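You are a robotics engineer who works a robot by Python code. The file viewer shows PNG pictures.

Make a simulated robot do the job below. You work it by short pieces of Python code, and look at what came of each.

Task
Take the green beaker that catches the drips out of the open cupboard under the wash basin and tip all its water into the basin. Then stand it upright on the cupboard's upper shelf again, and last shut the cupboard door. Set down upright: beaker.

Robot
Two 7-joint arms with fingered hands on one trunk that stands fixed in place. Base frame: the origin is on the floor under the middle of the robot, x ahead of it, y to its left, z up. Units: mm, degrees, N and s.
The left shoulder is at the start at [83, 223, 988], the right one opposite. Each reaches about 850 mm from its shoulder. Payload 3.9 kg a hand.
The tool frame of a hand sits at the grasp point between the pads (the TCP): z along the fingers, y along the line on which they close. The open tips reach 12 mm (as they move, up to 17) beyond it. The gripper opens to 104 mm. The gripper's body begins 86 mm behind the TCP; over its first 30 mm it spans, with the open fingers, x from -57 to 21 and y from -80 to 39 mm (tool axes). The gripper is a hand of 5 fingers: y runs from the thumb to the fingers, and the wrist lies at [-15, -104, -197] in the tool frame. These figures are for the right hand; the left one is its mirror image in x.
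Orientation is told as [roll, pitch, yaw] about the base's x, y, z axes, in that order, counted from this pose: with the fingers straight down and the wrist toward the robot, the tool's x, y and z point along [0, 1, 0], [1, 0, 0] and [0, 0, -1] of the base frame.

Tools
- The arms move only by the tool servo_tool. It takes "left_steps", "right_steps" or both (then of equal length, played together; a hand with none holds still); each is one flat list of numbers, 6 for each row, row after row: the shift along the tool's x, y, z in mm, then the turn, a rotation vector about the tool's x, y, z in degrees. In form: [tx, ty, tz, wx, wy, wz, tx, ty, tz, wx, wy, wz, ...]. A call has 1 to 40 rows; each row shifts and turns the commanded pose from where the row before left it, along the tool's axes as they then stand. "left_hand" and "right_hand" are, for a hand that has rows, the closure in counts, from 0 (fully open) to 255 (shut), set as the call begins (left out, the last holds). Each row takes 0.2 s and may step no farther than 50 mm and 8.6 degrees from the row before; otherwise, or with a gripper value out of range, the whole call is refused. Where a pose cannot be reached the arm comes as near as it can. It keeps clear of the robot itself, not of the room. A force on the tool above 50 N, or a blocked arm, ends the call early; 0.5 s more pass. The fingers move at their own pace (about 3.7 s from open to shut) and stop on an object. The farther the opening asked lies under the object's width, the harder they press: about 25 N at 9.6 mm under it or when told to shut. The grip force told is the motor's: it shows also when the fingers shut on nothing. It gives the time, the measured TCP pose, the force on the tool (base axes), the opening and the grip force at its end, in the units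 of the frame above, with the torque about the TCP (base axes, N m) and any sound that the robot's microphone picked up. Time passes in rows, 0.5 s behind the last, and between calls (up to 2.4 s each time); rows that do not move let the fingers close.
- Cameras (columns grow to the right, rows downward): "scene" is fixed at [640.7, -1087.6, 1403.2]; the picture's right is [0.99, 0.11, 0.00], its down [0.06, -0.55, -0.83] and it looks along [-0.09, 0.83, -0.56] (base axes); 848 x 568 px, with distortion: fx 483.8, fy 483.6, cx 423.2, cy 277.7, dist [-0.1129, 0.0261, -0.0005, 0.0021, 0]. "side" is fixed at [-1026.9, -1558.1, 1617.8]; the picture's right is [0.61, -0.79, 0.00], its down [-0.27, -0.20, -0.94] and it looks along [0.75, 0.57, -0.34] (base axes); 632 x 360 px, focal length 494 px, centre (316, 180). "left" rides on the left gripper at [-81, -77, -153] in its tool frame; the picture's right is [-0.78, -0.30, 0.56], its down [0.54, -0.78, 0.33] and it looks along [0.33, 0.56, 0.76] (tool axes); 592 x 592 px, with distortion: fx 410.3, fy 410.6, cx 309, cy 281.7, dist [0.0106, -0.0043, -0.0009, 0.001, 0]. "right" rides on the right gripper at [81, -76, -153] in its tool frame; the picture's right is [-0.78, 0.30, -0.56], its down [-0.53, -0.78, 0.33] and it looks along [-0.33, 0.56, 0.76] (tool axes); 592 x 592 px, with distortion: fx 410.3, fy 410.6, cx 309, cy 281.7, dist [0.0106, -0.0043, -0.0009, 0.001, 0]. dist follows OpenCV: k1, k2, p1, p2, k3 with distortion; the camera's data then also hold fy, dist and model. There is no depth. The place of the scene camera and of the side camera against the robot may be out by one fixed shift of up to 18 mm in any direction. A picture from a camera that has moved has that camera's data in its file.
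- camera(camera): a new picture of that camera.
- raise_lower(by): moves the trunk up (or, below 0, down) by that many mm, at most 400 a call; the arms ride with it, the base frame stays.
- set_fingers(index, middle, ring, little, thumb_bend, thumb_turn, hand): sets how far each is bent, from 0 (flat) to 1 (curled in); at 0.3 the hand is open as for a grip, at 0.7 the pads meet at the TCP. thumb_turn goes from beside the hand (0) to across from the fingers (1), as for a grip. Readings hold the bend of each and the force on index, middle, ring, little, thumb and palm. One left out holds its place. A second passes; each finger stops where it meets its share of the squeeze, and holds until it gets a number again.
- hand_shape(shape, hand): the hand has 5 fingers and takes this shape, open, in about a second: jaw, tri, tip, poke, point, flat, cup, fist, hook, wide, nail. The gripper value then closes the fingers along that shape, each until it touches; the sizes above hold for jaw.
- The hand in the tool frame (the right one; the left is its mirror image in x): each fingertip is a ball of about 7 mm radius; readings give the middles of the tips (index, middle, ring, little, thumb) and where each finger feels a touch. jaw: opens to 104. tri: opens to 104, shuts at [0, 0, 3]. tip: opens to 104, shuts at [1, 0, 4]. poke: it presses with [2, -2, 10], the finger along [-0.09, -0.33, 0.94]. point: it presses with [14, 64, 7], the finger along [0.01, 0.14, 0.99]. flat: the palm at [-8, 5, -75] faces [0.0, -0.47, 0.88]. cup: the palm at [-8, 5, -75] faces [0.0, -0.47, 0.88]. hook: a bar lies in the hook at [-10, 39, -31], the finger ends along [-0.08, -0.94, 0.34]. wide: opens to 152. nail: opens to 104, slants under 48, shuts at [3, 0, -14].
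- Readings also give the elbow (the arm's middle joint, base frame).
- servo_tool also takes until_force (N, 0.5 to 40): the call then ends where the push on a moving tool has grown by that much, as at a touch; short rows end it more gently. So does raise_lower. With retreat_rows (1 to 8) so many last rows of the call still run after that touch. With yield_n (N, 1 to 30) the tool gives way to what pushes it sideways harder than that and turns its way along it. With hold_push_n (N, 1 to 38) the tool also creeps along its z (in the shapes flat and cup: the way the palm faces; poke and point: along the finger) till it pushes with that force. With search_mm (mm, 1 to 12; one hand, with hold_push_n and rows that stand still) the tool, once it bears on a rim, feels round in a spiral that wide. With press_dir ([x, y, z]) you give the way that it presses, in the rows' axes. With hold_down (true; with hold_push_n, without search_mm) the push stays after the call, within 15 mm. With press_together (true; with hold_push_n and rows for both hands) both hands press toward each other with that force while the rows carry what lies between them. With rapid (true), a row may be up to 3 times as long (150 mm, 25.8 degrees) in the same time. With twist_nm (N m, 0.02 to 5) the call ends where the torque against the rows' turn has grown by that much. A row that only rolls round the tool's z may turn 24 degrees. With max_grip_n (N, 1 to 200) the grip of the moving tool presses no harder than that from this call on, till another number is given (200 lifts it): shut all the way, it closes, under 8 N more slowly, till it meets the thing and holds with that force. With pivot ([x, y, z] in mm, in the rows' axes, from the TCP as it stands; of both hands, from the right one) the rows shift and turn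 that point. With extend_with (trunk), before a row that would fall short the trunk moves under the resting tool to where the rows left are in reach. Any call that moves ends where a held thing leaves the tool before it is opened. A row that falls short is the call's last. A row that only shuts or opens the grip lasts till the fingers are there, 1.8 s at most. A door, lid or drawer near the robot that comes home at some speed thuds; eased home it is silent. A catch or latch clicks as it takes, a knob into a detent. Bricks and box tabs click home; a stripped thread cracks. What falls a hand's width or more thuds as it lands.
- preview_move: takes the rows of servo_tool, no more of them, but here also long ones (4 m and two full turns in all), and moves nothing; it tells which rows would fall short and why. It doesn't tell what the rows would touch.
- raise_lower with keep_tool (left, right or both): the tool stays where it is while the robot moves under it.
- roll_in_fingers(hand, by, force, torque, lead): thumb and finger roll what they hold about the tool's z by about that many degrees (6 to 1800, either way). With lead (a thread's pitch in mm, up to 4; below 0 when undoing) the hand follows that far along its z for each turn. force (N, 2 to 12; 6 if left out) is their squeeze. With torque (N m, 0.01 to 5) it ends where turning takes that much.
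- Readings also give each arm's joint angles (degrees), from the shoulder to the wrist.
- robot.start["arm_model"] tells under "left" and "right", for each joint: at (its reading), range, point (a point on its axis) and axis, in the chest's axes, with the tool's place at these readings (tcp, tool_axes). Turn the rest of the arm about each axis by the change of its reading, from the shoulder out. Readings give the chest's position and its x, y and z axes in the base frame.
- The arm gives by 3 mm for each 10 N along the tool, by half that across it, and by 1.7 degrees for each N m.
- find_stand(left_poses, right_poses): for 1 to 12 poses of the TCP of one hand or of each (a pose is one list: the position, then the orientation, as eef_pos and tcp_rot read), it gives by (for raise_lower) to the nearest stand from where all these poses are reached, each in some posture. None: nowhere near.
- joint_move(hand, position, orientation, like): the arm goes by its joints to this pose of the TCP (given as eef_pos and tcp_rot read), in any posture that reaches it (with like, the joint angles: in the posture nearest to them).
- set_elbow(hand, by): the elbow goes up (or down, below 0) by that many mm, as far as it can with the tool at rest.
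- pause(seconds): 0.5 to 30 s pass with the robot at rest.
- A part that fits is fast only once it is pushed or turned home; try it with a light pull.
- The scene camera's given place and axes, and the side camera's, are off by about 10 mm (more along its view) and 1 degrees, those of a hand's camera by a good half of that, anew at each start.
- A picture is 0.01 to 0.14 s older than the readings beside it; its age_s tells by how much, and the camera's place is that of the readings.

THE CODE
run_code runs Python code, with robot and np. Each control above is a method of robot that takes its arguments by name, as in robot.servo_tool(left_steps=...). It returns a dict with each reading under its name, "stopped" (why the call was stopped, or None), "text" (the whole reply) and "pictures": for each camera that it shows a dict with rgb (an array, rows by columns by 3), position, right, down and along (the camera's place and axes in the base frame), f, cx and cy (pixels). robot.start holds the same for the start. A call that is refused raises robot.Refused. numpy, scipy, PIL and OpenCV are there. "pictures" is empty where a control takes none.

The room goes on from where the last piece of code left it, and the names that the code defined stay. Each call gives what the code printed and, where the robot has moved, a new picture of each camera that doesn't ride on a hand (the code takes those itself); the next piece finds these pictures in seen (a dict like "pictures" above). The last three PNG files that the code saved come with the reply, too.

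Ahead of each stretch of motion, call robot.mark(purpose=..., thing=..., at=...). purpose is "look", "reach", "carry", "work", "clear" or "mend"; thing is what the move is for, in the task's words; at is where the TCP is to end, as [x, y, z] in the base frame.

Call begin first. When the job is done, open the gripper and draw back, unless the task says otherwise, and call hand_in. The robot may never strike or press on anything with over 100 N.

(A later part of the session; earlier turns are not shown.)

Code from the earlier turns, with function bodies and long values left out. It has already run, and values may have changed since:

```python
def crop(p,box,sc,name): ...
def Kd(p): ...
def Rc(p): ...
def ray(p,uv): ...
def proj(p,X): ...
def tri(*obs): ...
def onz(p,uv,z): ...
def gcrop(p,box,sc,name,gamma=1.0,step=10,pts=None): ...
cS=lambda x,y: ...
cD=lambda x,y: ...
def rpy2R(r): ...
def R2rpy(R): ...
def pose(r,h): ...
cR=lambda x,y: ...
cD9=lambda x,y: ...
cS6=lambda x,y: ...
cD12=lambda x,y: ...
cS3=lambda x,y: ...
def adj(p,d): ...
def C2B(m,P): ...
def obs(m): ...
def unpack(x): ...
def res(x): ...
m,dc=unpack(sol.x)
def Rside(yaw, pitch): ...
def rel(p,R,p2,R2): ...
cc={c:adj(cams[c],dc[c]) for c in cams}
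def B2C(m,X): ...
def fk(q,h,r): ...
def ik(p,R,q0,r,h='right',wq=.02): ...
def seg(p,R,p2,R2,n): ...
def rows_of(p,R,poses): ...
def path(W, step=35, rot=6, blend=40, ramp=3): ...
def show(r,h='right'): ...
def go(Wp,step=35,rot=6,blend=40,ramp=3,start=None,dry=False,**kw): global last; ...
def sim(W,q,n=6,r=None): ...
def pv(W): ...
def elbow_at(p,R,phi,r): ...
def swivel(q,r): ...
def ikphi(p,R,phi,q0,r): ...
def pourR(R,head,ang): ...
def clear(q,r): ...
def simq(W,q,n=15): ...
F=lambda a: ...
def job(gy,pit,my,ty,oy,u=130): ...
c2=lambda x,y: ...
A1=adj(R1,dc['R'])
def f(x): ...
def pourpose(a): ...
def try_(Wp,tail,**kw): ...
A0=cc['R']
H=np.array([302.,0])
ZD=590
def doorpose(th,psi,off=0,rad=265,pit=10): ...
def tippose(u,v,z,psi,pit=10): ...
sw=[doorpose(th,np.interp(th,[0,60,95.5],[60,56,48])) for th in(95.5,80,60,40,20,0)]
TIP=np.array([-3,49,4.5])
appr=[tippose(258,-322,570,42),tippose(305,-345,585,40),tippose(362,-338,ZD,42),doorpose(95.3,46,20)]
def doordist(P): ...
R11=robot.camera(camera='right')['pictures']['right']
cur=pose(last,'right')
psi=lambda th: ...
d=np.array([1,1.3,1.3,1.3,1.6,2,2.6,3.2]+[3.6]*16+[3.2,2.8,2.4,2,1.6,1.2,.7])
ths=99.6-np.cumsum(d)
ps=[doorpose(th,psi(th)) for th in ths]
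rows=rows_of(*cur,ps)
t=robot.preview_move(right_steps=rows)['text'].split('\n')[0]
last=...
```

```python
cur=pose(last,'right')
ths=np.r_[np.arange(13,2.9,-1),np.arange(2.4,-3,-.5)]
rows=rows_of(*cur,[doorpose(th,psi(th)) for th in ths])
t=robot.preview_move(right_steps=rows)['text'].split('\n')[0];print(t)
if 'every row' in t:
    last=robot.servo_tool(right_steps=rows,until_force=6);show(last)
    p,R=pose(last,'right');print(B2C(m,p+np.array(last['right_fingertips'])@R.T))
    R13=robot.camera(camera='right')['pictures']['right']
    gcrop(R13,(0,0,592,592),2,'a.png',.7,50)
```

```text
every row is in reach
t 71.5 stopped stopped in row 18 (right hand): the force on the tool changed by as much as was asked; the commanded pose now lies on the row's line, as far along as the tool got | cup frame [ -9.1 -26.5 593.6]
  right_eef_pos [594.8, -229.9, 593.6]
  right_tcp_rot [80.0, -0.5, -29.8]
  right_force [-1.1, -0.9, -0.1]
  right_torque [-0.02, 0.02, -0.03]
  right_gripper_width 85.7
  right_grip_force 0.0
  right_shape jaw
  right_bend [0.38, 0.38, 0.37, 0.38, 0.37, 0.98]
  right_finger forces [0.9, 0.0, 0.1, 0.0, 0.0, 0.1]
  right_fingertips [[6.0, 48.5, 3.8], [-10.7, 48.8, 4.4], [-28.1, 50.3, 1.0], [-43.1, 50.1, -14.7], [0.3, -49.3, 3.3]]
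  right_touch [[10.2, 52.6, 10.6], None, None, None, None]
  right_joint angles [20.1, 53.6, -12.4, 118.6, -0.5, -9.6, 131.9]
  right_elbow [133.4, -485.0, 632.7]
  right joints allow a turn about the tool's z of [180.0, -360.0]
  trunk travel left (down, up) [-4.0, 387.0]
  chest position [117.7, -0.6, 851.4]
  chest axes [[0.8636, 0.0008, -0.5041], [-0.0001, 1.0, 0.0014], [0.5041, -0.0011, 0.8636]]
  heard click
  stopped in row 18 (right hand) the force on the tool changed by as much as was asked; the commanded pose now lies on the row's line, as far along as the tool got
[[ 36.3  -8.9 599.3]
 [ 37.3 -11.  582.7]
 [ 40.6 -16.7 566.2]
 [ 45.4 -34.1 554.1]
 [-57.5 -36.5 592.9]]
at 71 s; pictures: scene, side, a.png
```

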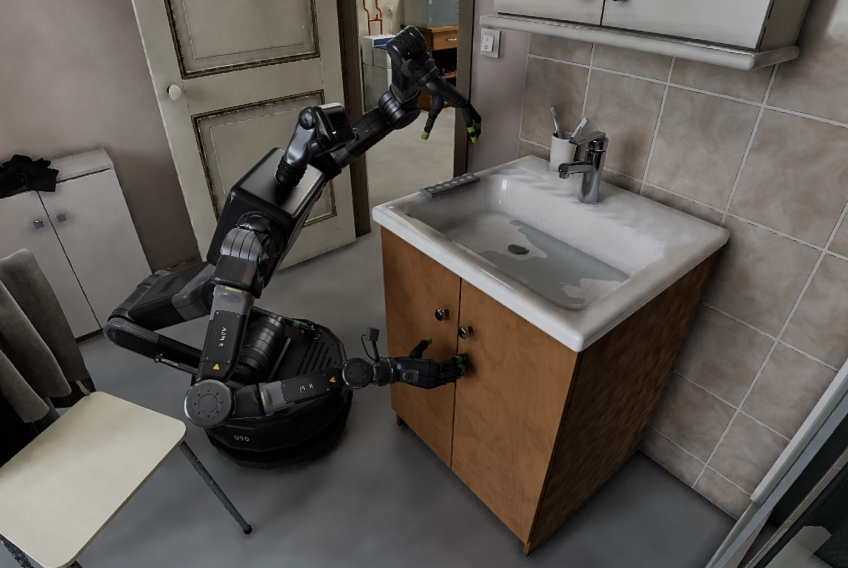

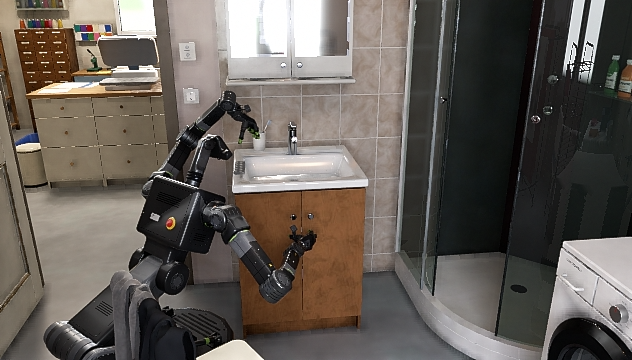

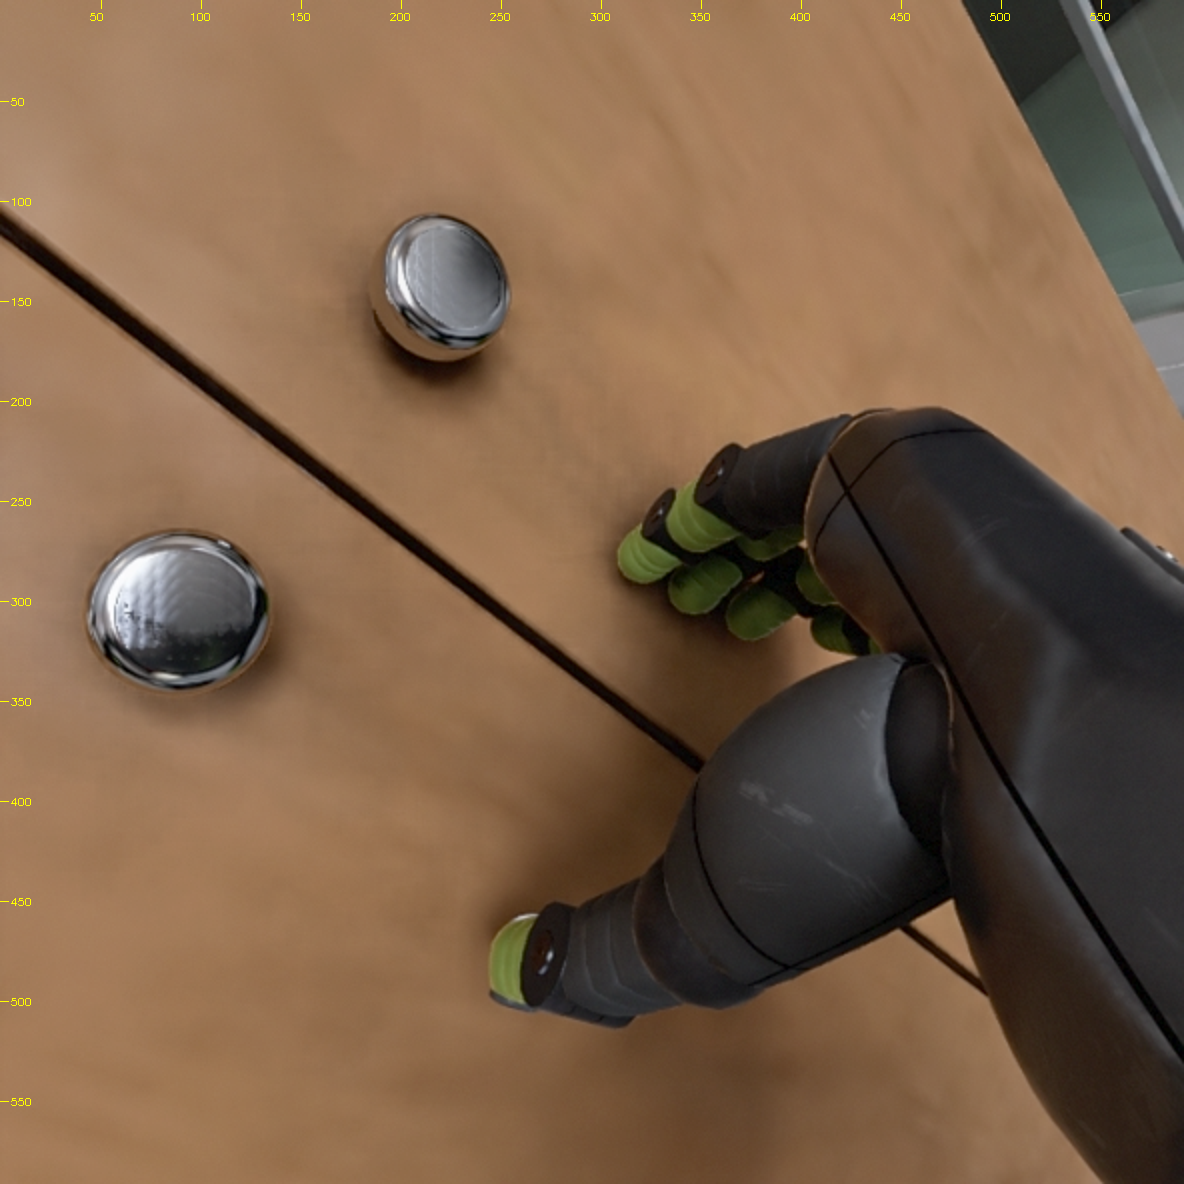

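```python
p,R=pose(last,'right');end=C2B(m,(25,-175,595))
robot.mark(purpose='clear',thing='cupboard door',at=F(end))
r=go([(end,R)],step=30,ramp=2,right_hand=0)
R14=robot.camera(camera='right')['pictures']['right']
gcrop(R14,(0,0,592,592),2,'a.png',.7,50)
gcrop(robot.camera(camera='scene')['pictures']['scene'],(350,90,750,568),2,'b.png',.8,50)
```

```text
8 rows; every row is in reach
t 73.4 stopped None | cup frame [  24.2 -173.   595.7]
  right_eef_pos [514.0, -356.6, 595.7]
  right_tcp_rot [80.0, -0.6, -29.8]
  right_force [-0.1, 0.0, 0.3]
  right_torque [-0.01, -0.01, 0.02]
  right_gripper_width 96.7
  right_grip_force 0.0
  right_shape jaw
  right_bend [0.31, 0.3, 0.29, 0.33, 0.34, 0.97]
  right_finger forces [0.1, 0.0, 0.0, 0.0, 0.1, 0.0]
  right_fingertips [[5.7, 58.4, 3.6], [-10.5, 59.7, 4.7], [-27.2, 59.4, 1.0], [-42.0, 53.6, -18.7], [0.3, -60.5, 1.4]]
  right_joint angles [-20.2, 59.1, 24.4, 114.9, 4.9, 15.5, 134.5]
  right_elbow [38.4, -506.7, 714.8]
  right joints allow a turn about the tool's z of [30.0, -360.0]
  trunk travel left (down, up) [-4.0, 387.0]
  chest position [117.2, -0.9, 851.5]
  chest axes [[0.8639, 0.0009, -0.5037], [0.0, 1.0, 0.0017], [0.5037, -0.0014, 0.8639]]
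at 75 s; pictures: scene, side, a.png, b.png
```

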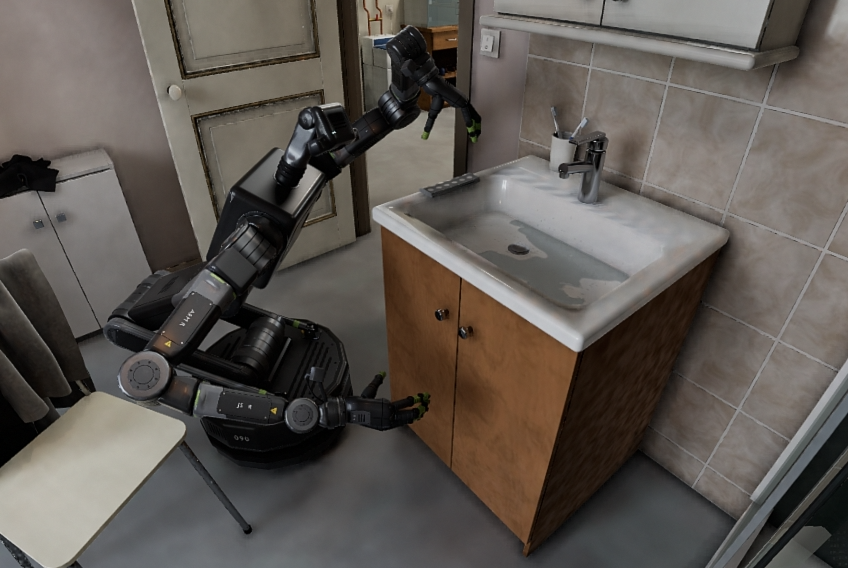

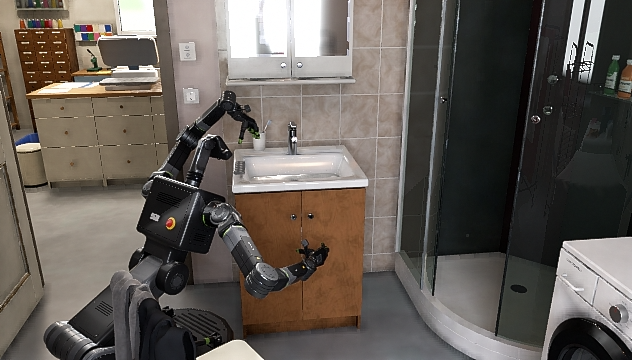

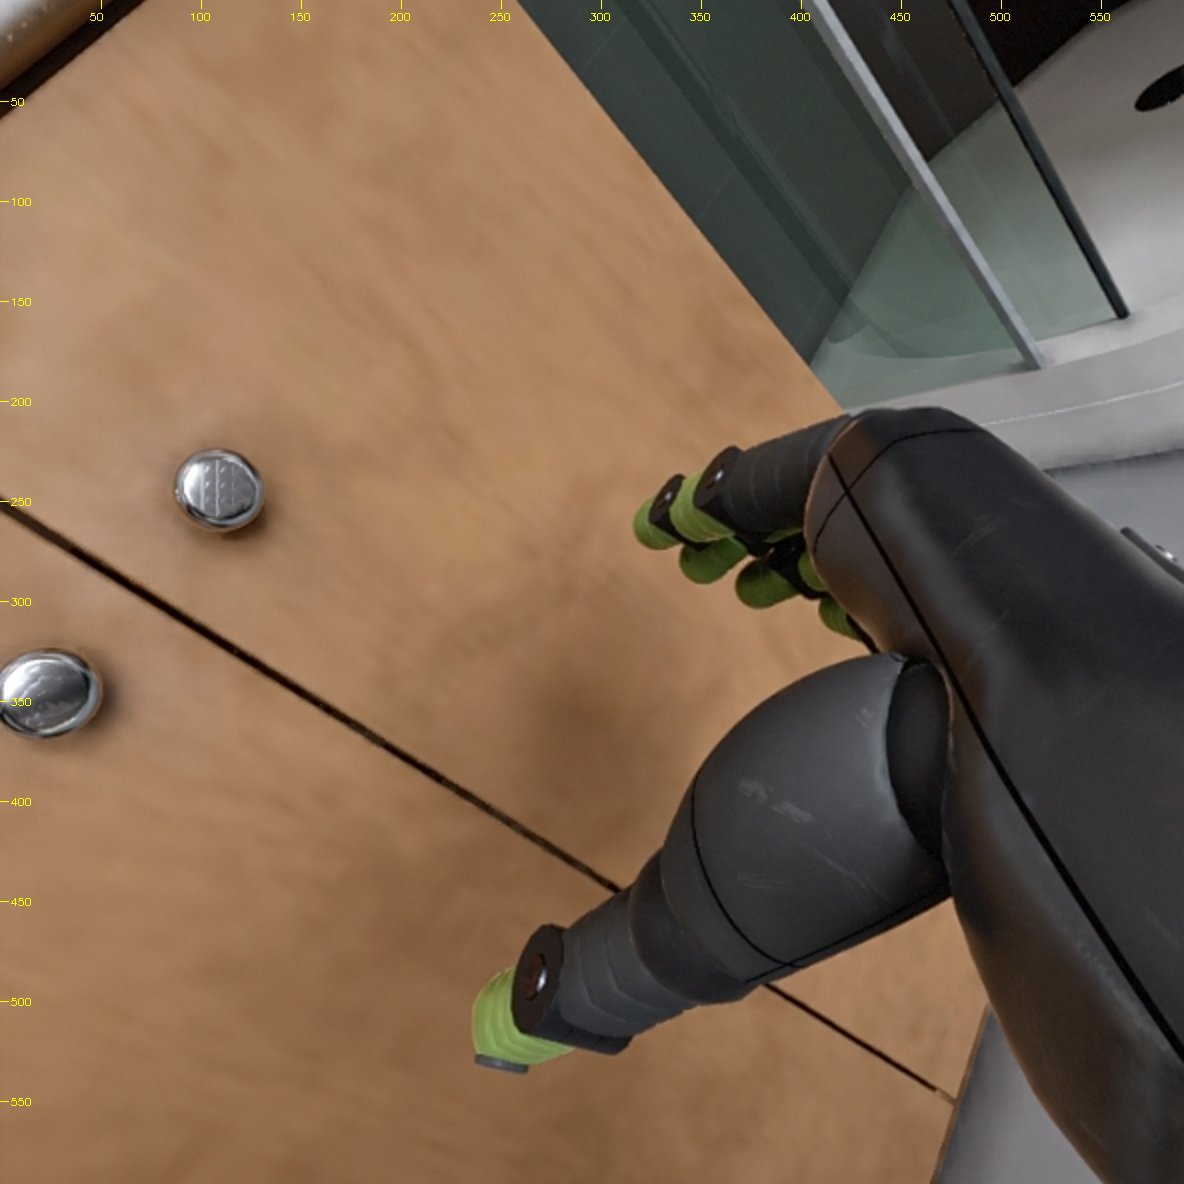

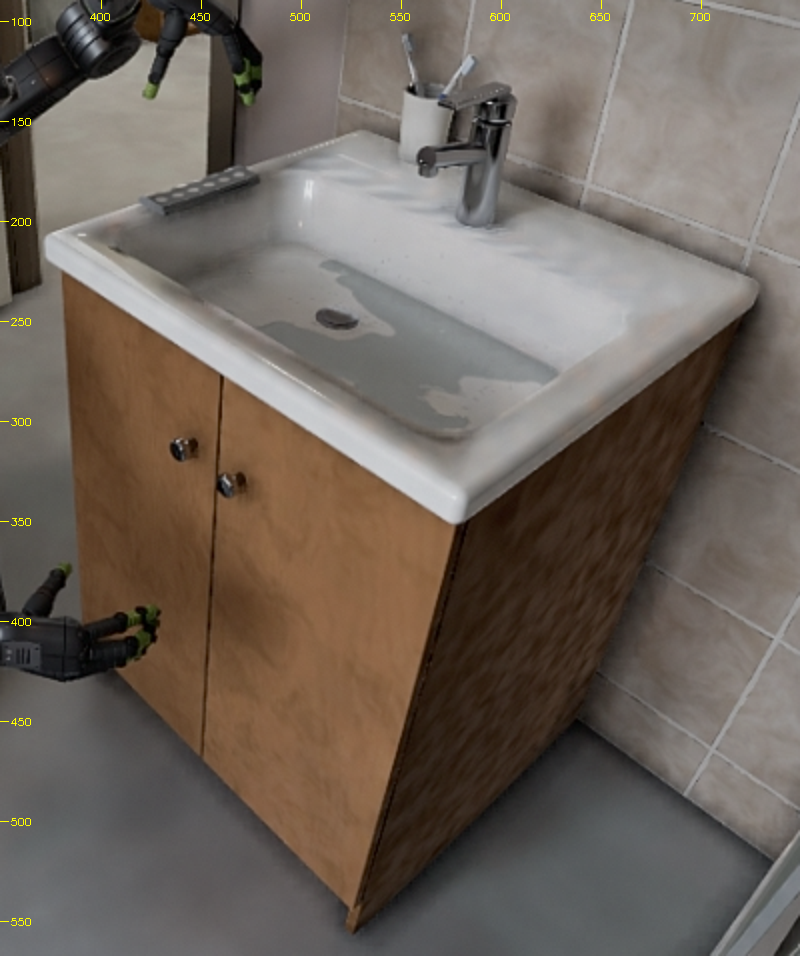

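Request:
hand_in()

```text
Handed in.
```

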